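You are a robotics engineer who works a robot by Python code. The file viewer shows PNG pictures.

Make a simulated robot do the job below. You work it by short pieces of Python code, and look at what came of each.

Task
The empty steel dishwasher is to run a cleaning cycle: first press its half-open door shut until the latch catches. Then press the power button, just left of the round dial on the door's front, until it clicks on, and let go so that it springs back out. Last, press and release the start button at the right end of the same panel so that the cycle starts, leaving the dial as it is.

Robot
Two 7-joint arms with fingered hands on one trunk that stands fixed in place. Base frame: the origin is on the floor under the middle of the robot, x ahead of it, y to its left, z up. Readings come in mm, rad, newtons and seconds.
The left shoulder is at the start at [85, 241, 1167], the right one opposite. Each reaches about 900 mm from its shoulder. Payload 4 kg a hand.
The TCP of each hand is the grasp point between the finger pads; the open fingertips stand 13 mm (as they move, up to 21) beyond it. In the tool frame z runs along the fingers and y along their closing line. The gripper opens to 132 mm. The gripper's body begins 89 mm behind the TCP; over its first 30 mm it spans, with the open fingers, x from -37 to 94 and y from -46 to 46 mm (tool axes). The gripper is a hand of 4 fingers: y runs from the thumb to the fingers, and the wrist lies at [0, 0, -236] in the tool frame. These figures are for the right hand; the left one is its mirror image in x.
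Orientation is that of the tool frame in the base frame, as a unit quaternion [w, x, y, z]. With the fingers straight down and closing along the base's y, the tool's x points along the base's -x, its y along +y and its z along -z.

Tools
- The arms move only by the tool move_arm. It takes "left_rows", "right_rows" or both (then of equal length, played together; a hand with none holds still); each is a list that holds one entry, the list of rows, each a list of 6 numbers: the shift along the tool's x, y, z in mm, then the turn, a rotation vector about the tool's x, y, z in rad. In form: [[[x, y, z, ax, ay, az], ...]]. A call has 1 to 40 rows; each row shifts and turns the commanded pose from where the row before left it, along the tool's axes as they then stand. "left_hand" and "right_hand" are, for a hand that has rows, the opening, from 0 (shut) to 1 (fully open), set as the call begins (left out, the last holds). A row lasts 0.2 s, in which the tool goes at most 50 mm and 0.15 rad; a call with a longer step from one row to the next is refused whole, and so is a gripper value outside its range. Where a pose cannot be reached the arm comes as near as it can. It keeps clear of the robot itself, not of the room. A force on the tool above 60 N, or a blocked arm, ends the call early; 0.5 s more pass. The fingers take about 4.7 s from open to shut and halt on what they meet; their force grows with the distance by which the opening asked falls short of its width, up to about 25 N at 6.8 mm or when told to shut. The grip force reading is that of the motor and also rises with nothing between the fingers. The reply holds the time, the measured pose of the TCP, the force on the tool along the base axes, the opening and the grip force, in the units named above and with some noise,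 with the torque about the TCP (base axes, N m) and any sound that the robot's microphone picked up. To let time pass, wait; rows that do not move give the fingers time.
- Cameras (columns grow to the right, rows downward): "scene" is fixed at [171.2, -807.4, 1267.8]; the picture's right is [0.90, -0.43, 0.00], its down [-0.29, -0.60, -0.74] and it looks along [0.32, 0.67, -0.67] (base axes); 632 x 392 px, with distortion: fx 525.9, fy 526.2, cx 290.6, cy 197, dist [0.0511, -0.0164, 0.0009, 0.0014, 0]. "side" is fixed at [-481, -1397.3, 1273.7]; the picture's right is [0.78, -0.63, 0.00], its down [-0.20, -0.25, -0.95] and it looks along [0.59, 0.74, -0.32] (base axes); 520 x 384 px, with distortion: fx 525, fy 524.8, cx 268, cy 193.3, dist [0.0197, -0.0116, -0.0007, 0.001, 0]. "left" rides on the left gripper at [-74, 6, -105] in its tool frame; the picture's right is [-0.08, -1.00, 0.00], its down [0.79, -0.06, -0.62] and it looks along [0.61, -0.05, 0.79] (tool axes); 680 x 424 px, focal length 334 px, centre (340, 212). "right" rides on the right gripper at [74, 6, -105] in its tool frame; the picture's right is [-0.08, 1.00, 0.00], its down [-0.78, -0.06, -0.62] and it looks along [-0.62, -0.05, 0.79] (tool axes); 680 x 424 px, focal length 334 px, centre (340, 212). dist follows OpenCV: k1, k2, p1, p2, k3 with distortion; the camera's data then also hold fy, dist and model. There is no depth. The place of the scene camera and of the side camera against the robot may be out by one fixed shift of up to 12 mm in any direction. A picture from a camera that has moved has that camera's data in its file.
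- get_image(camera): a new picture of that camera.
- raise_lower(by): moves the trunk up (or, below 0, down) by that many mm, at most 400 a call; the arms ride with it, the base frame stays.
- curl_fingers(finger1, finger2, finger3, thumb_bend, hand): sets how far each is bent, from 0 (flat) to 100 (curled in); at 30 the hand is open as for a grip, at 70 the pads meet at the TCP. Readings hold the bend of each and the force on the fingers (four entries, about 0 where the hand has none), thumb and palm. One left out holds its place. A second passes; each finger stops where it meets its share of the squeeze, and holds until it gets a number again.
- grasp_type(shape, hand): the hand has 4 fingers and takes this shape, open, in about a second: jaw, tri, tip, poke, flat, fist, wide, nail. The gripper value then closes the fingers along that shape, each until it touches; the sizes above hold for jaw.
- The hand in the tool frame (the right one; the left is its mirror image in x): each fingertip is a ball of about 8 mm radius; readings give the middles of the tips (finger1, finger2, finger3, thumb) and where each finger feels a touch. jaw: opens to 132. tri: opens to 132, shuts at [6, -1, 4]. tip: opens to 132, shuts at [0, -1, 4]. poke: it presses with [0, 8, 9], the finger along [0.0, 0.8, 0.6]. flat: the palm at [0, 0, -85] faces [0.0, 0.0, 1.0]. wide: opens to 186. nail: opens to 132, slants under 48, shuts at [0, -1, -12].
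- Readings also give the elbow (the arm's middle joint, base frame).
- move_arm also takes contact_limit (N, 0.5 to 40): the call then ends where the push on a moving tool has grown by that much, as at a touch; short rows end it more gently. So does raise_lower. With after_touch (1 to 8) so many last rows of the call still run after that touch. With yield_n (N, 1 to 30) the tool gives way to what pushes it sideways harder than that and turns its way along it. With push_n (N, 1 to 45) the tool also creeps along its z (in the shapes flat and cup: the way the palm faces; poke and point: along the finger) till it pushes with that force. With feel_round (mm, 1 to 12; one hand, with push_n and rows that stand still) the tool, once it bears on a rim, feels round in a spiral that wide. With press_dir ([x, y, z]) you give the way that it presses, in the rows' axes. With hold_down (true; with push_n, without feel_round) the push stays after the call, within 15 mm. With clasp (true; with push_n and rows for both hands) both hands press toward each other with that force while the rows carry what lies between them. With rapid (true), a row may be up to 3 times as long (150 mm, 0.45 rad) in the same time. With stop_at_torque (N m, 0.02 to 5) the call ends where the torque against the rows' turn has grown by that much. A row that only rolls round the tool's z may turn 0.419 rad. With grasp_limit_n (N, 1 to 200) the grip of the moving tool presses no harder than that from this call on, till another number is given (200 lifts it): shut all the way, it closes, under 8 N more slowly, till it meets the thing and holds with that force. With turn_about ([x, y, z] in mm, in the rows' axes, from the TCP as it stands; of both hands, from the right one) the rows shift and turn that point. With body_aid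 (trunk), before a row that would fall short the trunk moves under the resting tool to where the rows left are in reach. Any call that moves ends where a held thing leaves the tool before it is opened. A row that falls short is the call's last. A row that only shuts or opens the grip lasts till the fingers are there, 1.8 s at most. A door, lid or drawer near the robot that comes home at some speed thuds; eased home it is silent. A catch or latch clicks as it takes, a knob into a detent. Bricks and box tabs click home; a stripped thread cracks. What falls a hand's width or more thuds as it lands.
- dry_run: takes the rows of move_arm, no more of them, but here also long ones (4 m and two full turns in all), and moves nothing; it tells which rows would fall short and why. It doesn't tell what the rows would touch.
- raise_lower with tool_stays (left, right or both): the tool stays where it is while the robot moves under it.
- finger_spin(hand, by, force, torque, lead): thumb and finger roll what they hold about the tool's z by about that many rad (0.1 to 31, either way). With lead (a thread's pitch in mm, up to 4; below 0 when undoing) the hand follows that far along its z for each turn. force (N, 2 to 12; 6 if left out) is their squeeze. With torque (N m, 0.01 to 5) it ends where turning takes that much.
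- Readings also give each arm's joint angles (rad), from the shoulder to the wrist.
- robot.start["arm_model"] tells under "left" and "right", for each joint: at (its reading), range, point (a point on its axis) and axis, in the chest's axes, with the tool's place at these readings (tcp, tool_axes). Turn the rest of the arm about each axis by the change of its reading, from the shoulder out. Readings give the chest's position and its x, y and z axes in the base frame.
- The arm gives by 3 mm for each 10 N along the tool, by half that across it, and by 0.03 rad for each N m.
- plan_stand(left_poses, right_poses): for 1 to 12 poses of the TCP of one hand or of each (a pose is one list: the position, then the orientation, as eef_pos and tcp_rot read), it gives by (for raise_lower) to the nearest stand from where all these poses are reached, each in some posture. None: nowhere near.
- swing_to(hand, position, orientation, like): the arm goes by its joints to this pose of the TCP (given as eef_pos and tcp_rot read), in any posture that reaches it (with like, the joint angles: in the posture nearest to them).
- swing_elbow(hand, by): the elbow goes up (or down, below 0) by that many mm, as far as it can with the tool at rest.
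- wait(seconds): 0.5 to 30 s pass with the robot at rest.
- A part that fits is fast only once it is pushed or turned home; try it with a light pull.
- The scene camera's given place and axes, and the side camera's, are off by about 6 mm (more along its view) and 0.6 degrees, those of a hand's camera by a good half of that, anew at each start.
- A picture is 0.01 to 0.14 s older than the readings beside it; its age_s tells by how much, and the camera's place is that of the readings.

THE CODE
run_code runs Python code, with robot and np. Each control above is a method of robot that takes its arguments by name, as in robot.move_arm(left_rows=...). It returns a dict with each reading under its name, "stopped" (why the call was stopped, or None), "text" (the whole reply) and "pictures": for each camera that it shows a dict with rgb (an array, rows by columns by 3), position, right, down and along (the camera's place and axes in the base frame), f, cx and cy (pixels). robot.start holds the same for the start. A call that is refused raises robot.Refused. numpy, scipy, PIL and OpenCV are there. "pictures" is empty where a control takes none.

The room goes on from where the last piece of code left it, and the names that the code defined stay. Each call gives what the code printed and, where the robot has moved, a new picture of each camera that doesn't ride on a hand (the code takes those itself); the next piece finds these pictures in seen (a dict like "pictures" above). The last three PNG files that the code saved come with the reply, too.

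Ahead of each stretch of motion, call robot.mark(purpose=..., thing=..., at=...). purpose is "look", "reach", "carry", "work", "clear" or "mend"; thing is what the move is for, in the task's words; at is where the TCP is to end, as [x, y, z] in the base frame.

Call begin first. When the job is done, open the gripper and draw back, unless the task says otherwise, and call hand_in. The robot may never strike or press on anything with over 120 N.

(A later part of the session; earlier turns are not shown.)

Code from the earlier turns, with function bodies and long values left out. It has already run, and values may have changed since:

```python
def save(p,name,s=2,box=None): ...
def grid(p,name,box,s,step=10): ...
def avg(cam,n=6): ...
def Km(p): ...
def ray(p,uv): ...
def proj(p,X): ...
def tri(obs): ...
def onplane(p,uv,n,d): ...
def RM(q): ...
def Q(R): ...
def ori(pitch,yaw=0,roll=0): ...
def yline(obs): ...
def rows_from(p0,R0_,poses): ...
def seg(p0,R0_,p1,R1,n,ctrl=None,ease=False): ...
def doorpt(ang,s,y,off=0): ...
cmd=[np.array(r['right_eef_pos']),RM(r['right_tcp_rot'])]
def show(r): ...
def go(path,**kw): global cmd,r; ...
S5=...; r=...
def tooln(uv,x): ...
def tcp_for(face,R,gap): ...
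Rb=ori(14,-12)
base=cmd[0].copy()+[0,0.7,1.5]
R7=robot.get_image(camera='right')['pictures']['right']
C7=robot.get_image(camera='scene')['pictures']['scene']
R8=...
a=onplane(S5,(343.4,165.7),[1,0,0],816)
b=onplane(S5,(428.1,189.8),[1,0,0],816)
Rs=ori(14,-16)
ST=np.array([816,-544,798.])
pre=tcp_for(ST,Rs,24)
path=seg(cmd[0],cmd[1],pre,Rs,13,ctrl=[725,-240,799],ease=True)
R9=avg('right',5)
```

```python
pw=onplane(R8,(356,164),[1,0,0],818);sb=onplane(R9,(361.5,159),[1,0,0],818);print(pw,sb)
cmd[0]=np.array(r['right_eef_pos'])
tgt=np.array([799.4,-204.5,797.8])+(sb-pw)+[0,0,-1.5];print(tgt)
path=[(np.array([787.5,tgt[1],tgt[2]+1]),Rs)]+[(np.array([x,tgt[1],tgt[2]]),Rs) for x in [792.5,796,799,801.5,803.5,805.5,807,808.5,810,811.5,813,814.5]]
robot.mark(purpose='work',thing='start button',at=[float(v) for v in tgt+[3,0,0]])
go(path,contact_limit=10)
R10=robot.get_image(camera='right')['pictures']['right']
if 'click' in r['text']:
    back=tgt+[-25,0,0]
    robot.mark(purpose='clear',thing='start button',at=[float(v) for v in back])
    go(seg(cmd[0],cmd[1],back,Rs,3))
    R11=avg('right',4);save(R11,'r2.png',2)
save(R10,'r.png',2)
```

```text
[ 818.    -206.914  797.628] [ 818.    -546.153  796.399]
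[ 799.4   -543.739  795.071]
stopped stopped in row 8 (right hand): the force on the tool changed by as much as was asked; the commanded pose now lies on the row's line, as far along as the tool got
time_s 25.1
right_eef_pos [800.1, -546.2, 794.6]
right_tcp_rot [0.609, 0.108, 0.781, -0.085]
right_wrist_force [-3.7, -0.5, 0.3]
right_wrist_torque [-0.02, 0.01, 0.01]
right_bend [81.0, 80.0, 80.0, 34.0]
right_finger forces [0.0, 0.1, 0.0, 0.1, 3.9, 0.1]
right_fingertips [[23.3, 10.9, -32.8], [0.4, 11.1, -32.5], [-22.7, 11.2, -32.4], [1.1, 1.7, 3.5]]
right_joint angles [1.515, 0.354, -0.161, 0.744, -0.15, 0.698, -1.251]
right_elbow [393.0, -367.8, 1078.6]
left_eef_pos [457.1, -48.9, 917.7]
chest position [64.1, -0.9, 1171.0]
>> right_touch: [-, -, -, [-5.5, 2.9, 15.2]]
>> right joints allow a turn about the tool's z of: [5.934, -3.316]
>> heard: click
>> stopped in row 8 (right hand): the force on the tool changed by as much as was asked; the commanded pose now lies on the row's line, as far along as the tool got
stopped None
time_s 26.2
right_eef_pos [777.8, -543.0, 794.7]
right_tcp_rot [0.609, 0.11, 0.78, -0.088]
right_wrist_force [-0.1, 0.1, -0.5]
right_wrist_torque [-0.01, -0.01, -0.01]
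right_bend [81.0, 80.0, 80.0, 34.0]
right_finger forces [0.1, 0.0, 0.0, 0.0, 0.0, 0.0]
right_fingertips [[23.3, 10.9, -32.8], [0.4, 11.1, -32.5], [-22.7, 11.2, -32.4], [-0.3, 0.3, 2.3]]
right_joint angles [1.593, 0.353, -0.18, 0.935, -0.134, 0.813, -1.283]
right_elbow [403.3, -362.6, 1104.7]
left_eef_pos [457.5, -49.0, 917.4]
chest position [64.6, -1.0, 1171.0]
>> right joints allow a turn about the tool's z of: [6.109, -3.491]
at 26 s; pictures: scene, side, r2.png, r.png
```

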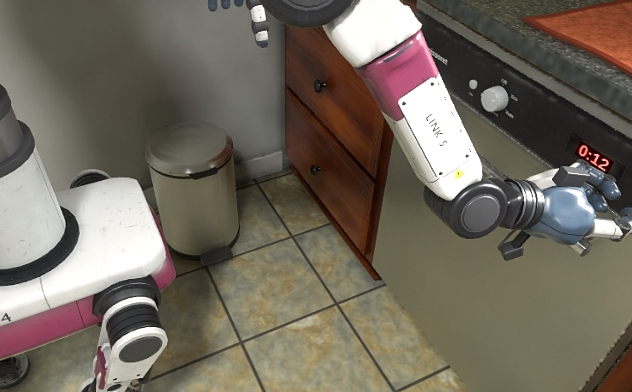

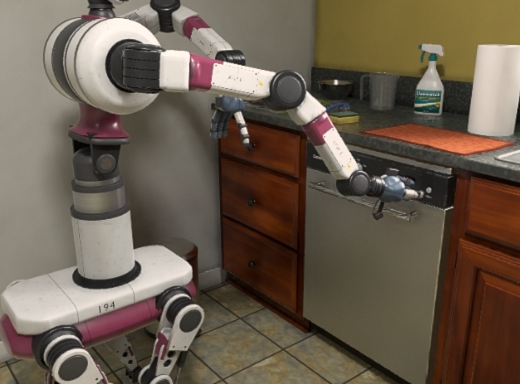

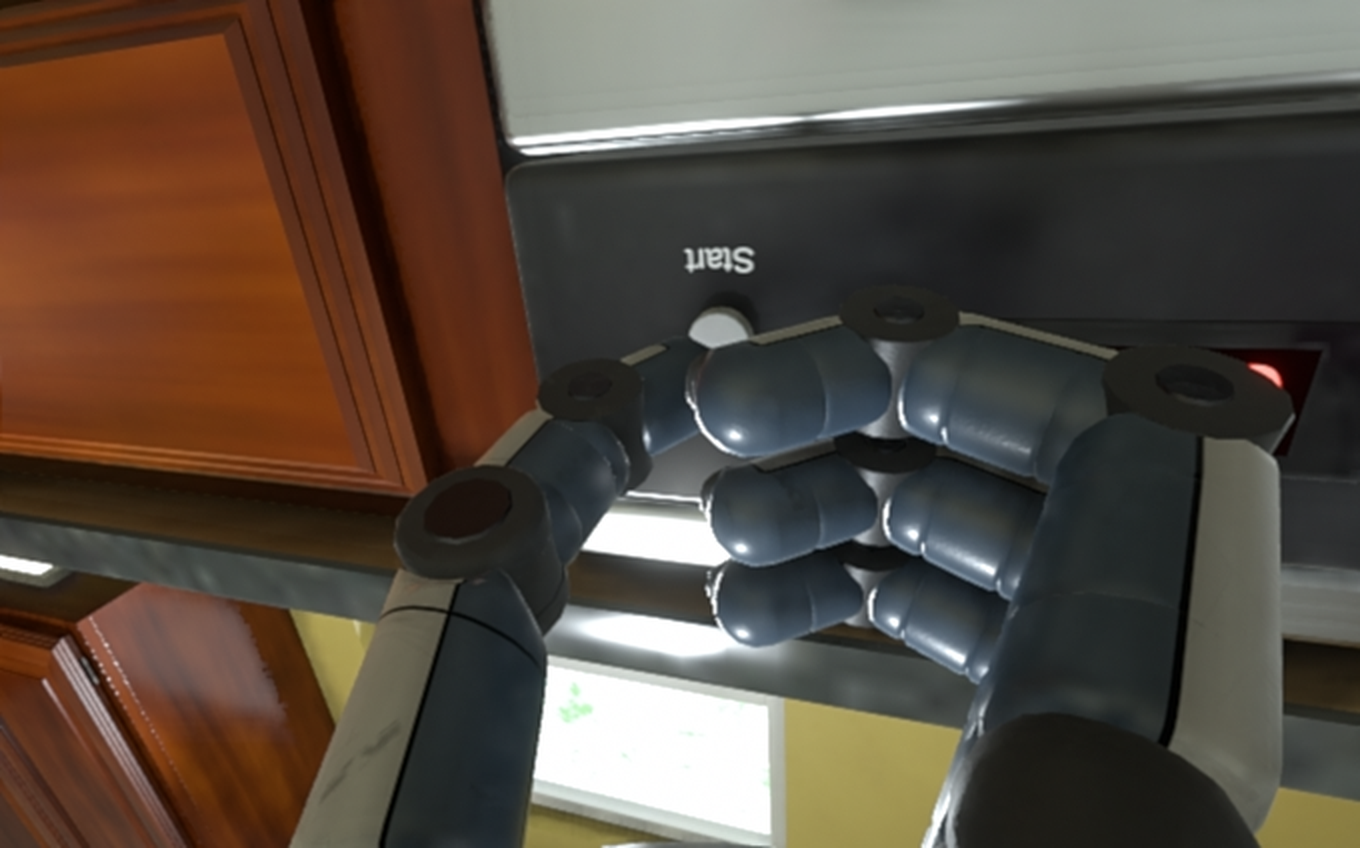

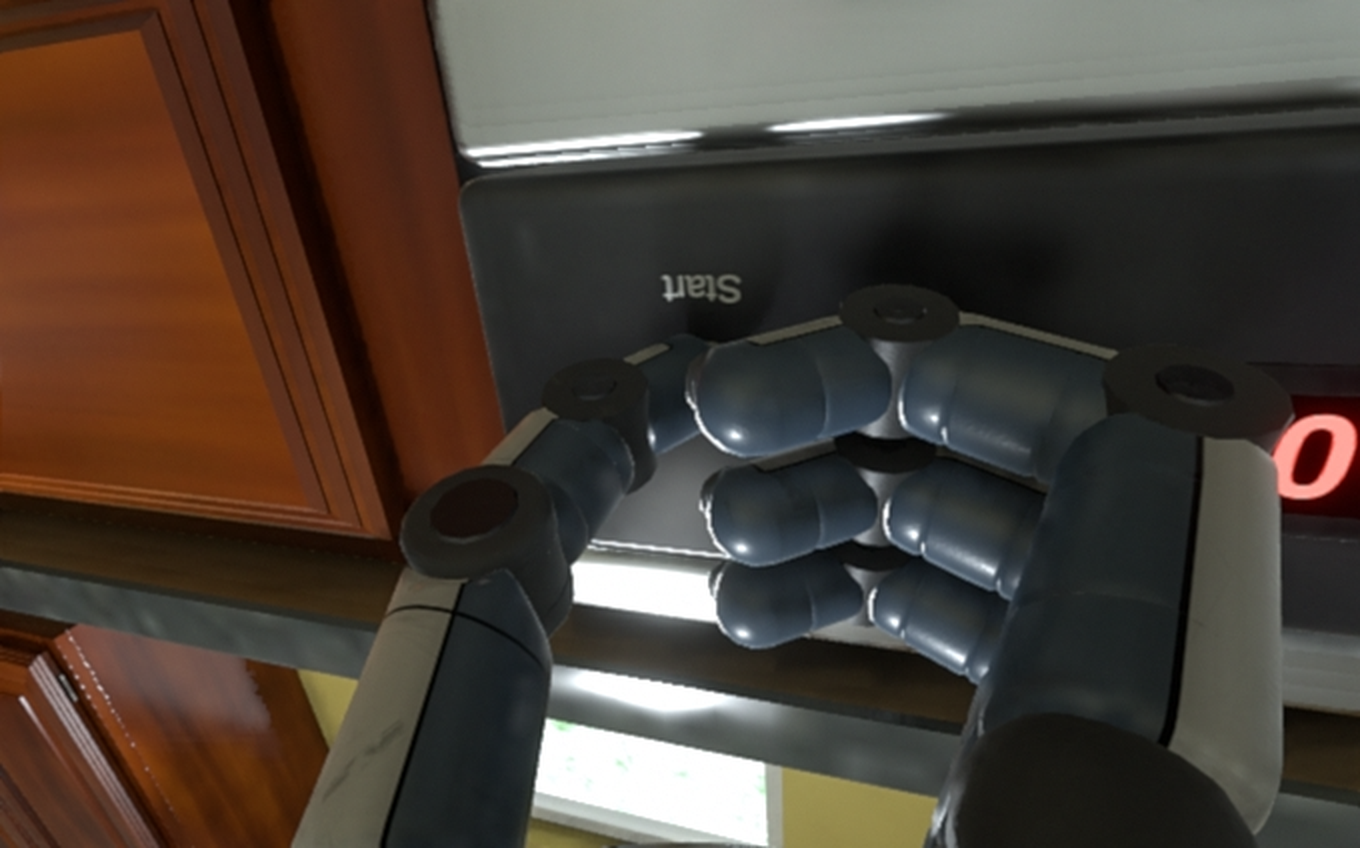

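```python
Ca=avg('scene',3)
r=robot.wait(seconds=2);show(r)
Cb=avg('scene',3)
save(np.vstack([Ca['rgb'][60:200,440:632],Cb['rgb'][60:200,440:632]]),'c.png',4.5)
```

```text
stopped None
time_s 30.4
right_eef_pos [777.7, -542.9, 794.7]
right_tcp_rot [0.609, 0.109, 0.78, -0.087]
right_wrist_force [-0.3, -0.5, 0.0]
right_wrist_torque [0.0, -0.04, 0.02]
right_bend [81.0, 80.0, 80.0, 34.0]
right_finger forces [0.0, 0.0, 0.0, 0.0, 0.1, 0.0]
right_fingertips [[23.3, 10.9, -32.8], [0.4, 11.1, -32.5], [-22.7, 11.2, -32.4], [-0.3, 0.3, 2.3]]
right_joint angles [1.593, 0.353, -0.178, 0.935, -0.134, 0.815, -1.283]
right_elbow [403.3, -362.6, 1104.7]
left_eef_pos [457.5, -48.9, 917.5]
chest position [64.5, -0.9, 1171.0]
>> left_mean force: [-0.02, 0.18, -0.13]
>> right_mean force: [-0.1, -0.27, -0.05]
at 31 s; pictures: scene, side, c.png
```

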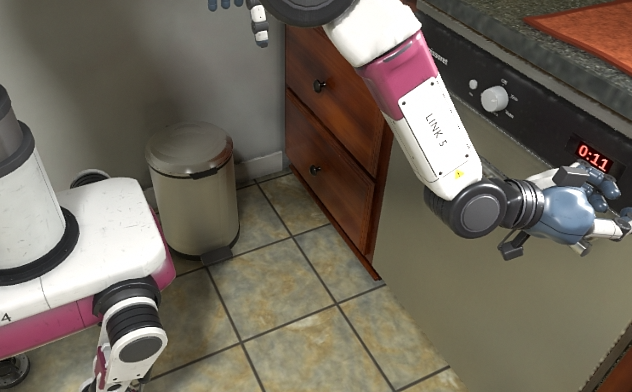

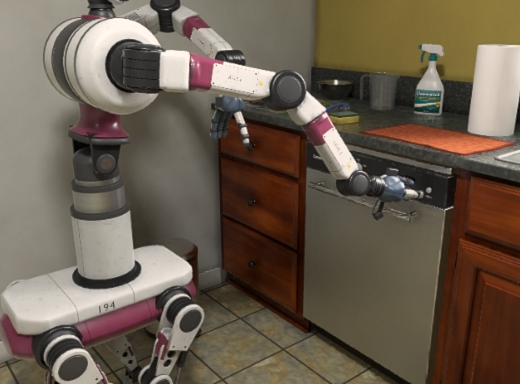

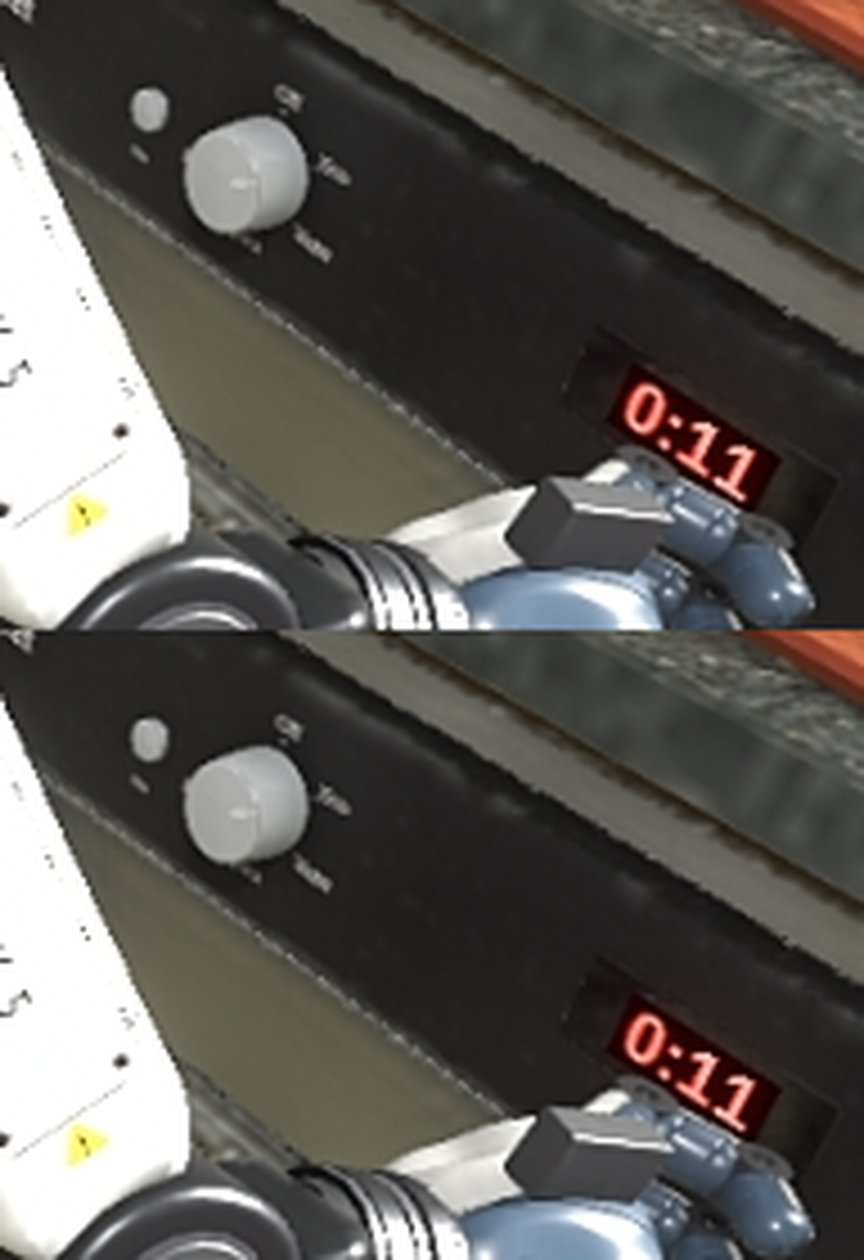

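```python
cmd[0]=np.array(r['right_eef_pos'])
end=np.array([640,-505,825.])
robot.mark(purpose='clear',thing='dishwasher',at=[float(v) for v in end])
go(seg(cmd[0],cmd[1],end,Rs,6,ease=True))
r=robot.grasp_type(shape='jaw',hand='right');show(r)
Ce=avg('scene',3);Re=avg('right',3)
save(Ce,'c.png',4,(400,20,632,270));save(Re['rgb'][::-1,::-1].copy(),'r.png',2)
```

```text
stopped None
time_s 32.1
right_eef_pos [638.5, -505.9, 826.3]
right_tcp_rot [0.609, 0.11, 0.78, -0.088]
right_wrist_force [-0.4, -0.3, -0.4]
right_wrist_torque [0.02, 0.0, -0.02]
right_bend [81.0, 80.0, 80.0, 34.0]
right_finger forces [0.0, 0.1, 0.0, 0.0, 0.1, 0.1]
right_fingertips [[23.3, 10.9, -32.8], [0.4, 11.1, -32.5], [-22.7, 11.2, -32.4], [-0.3, 0.3, 2.3]]
right_joint angles [1.869, 0.358, -0.258, 1.691, -0.155, 1.311, -1.368]
right_elbow [402.0, -367.3, 1190.4]
left_eef_pos [457.4, -49.0, 917.4]
chest position [64.2, -0.9, 1171.4]
>> right joints allow a turn about the tool's z of: [5.411, -2.443]
stopped None
time_s 33.0
right_eef_pos [639.0, -506.1, 826.2]
right_tcp_rot [0.609, 0.111, 0.78, -0.089]
right_wrist_force [0.1, -0.3, -0.1]
right_wrist_torque [0.04, -0.02, -0.02]
right_bend [31.0, 31.0, 31.0, 30.0]
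right_finger forces [0.1, 0.0, 0.0, 0.1, 0.0, 0.0]
right_fingertips [[22.9, 72.0, 6.4], [0.4, 73.6, 5.6], [-23.4, 72.4, 6.4], [-0.2, -69.4, 6.2]]
right_joint angles [1.868, 0.358, -0.257, 1.688, -0.155, 1.311, -1.367]
right_elbow [402.0, -367.3, 1190.4]
left_eef_pos [457.5, -49.0, 917.5]
chest position [64.3, -0.9, 1171.4]
at 33 s; pictures: scene, side, c.png, r.png
```

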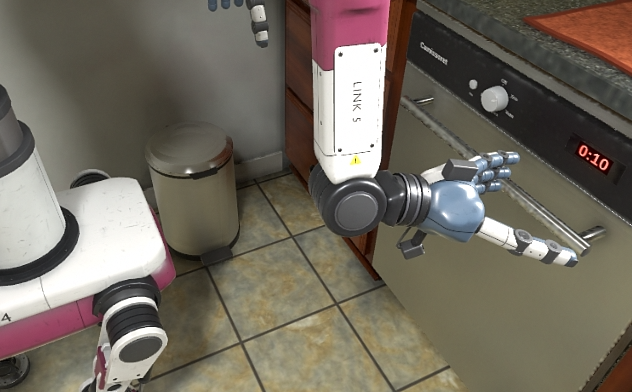

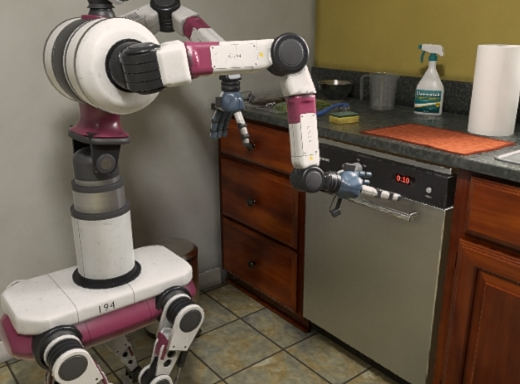

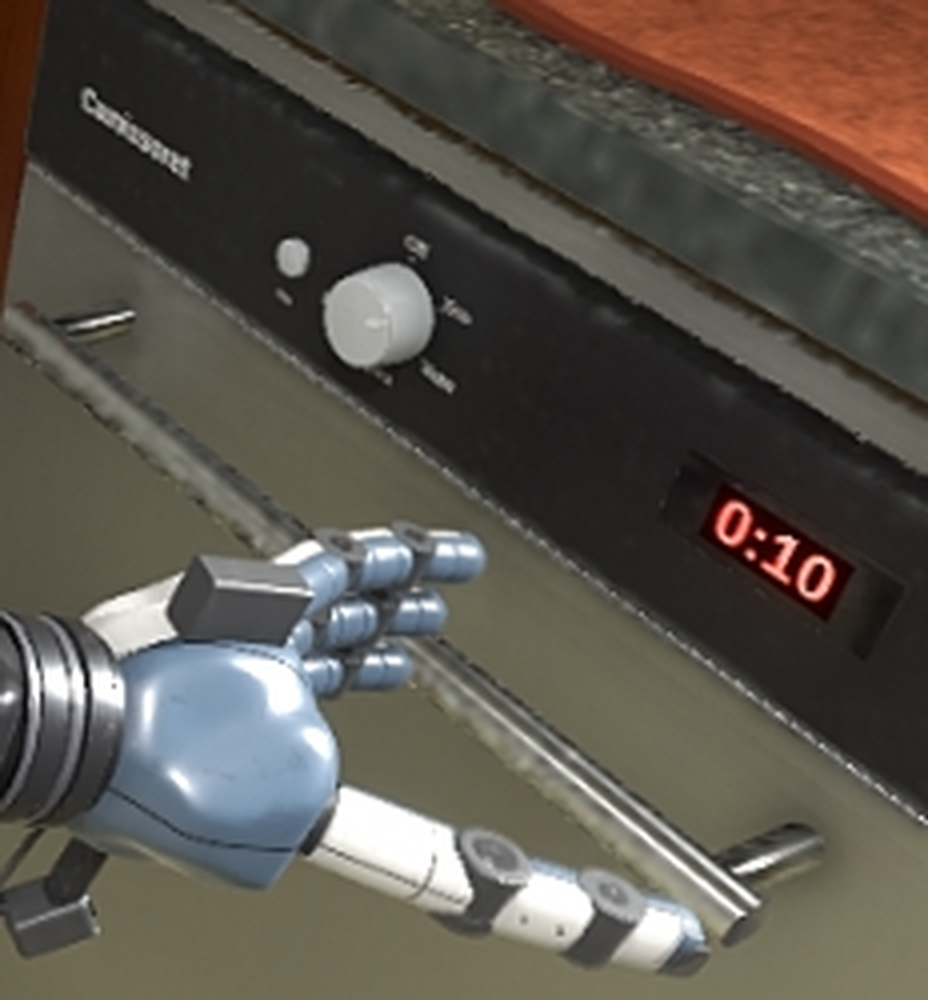

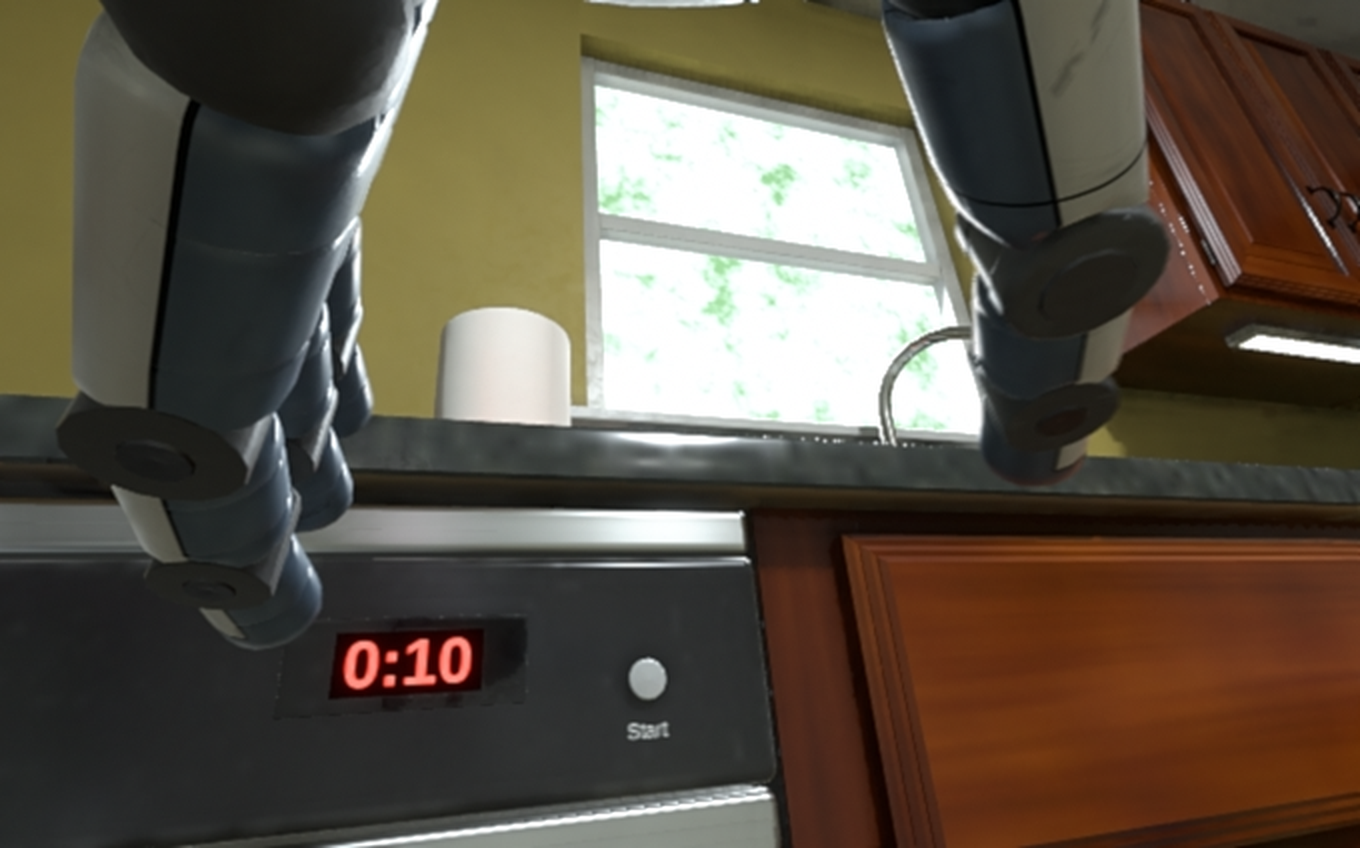

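Request:
hand_in()

```text
Handed in.
```

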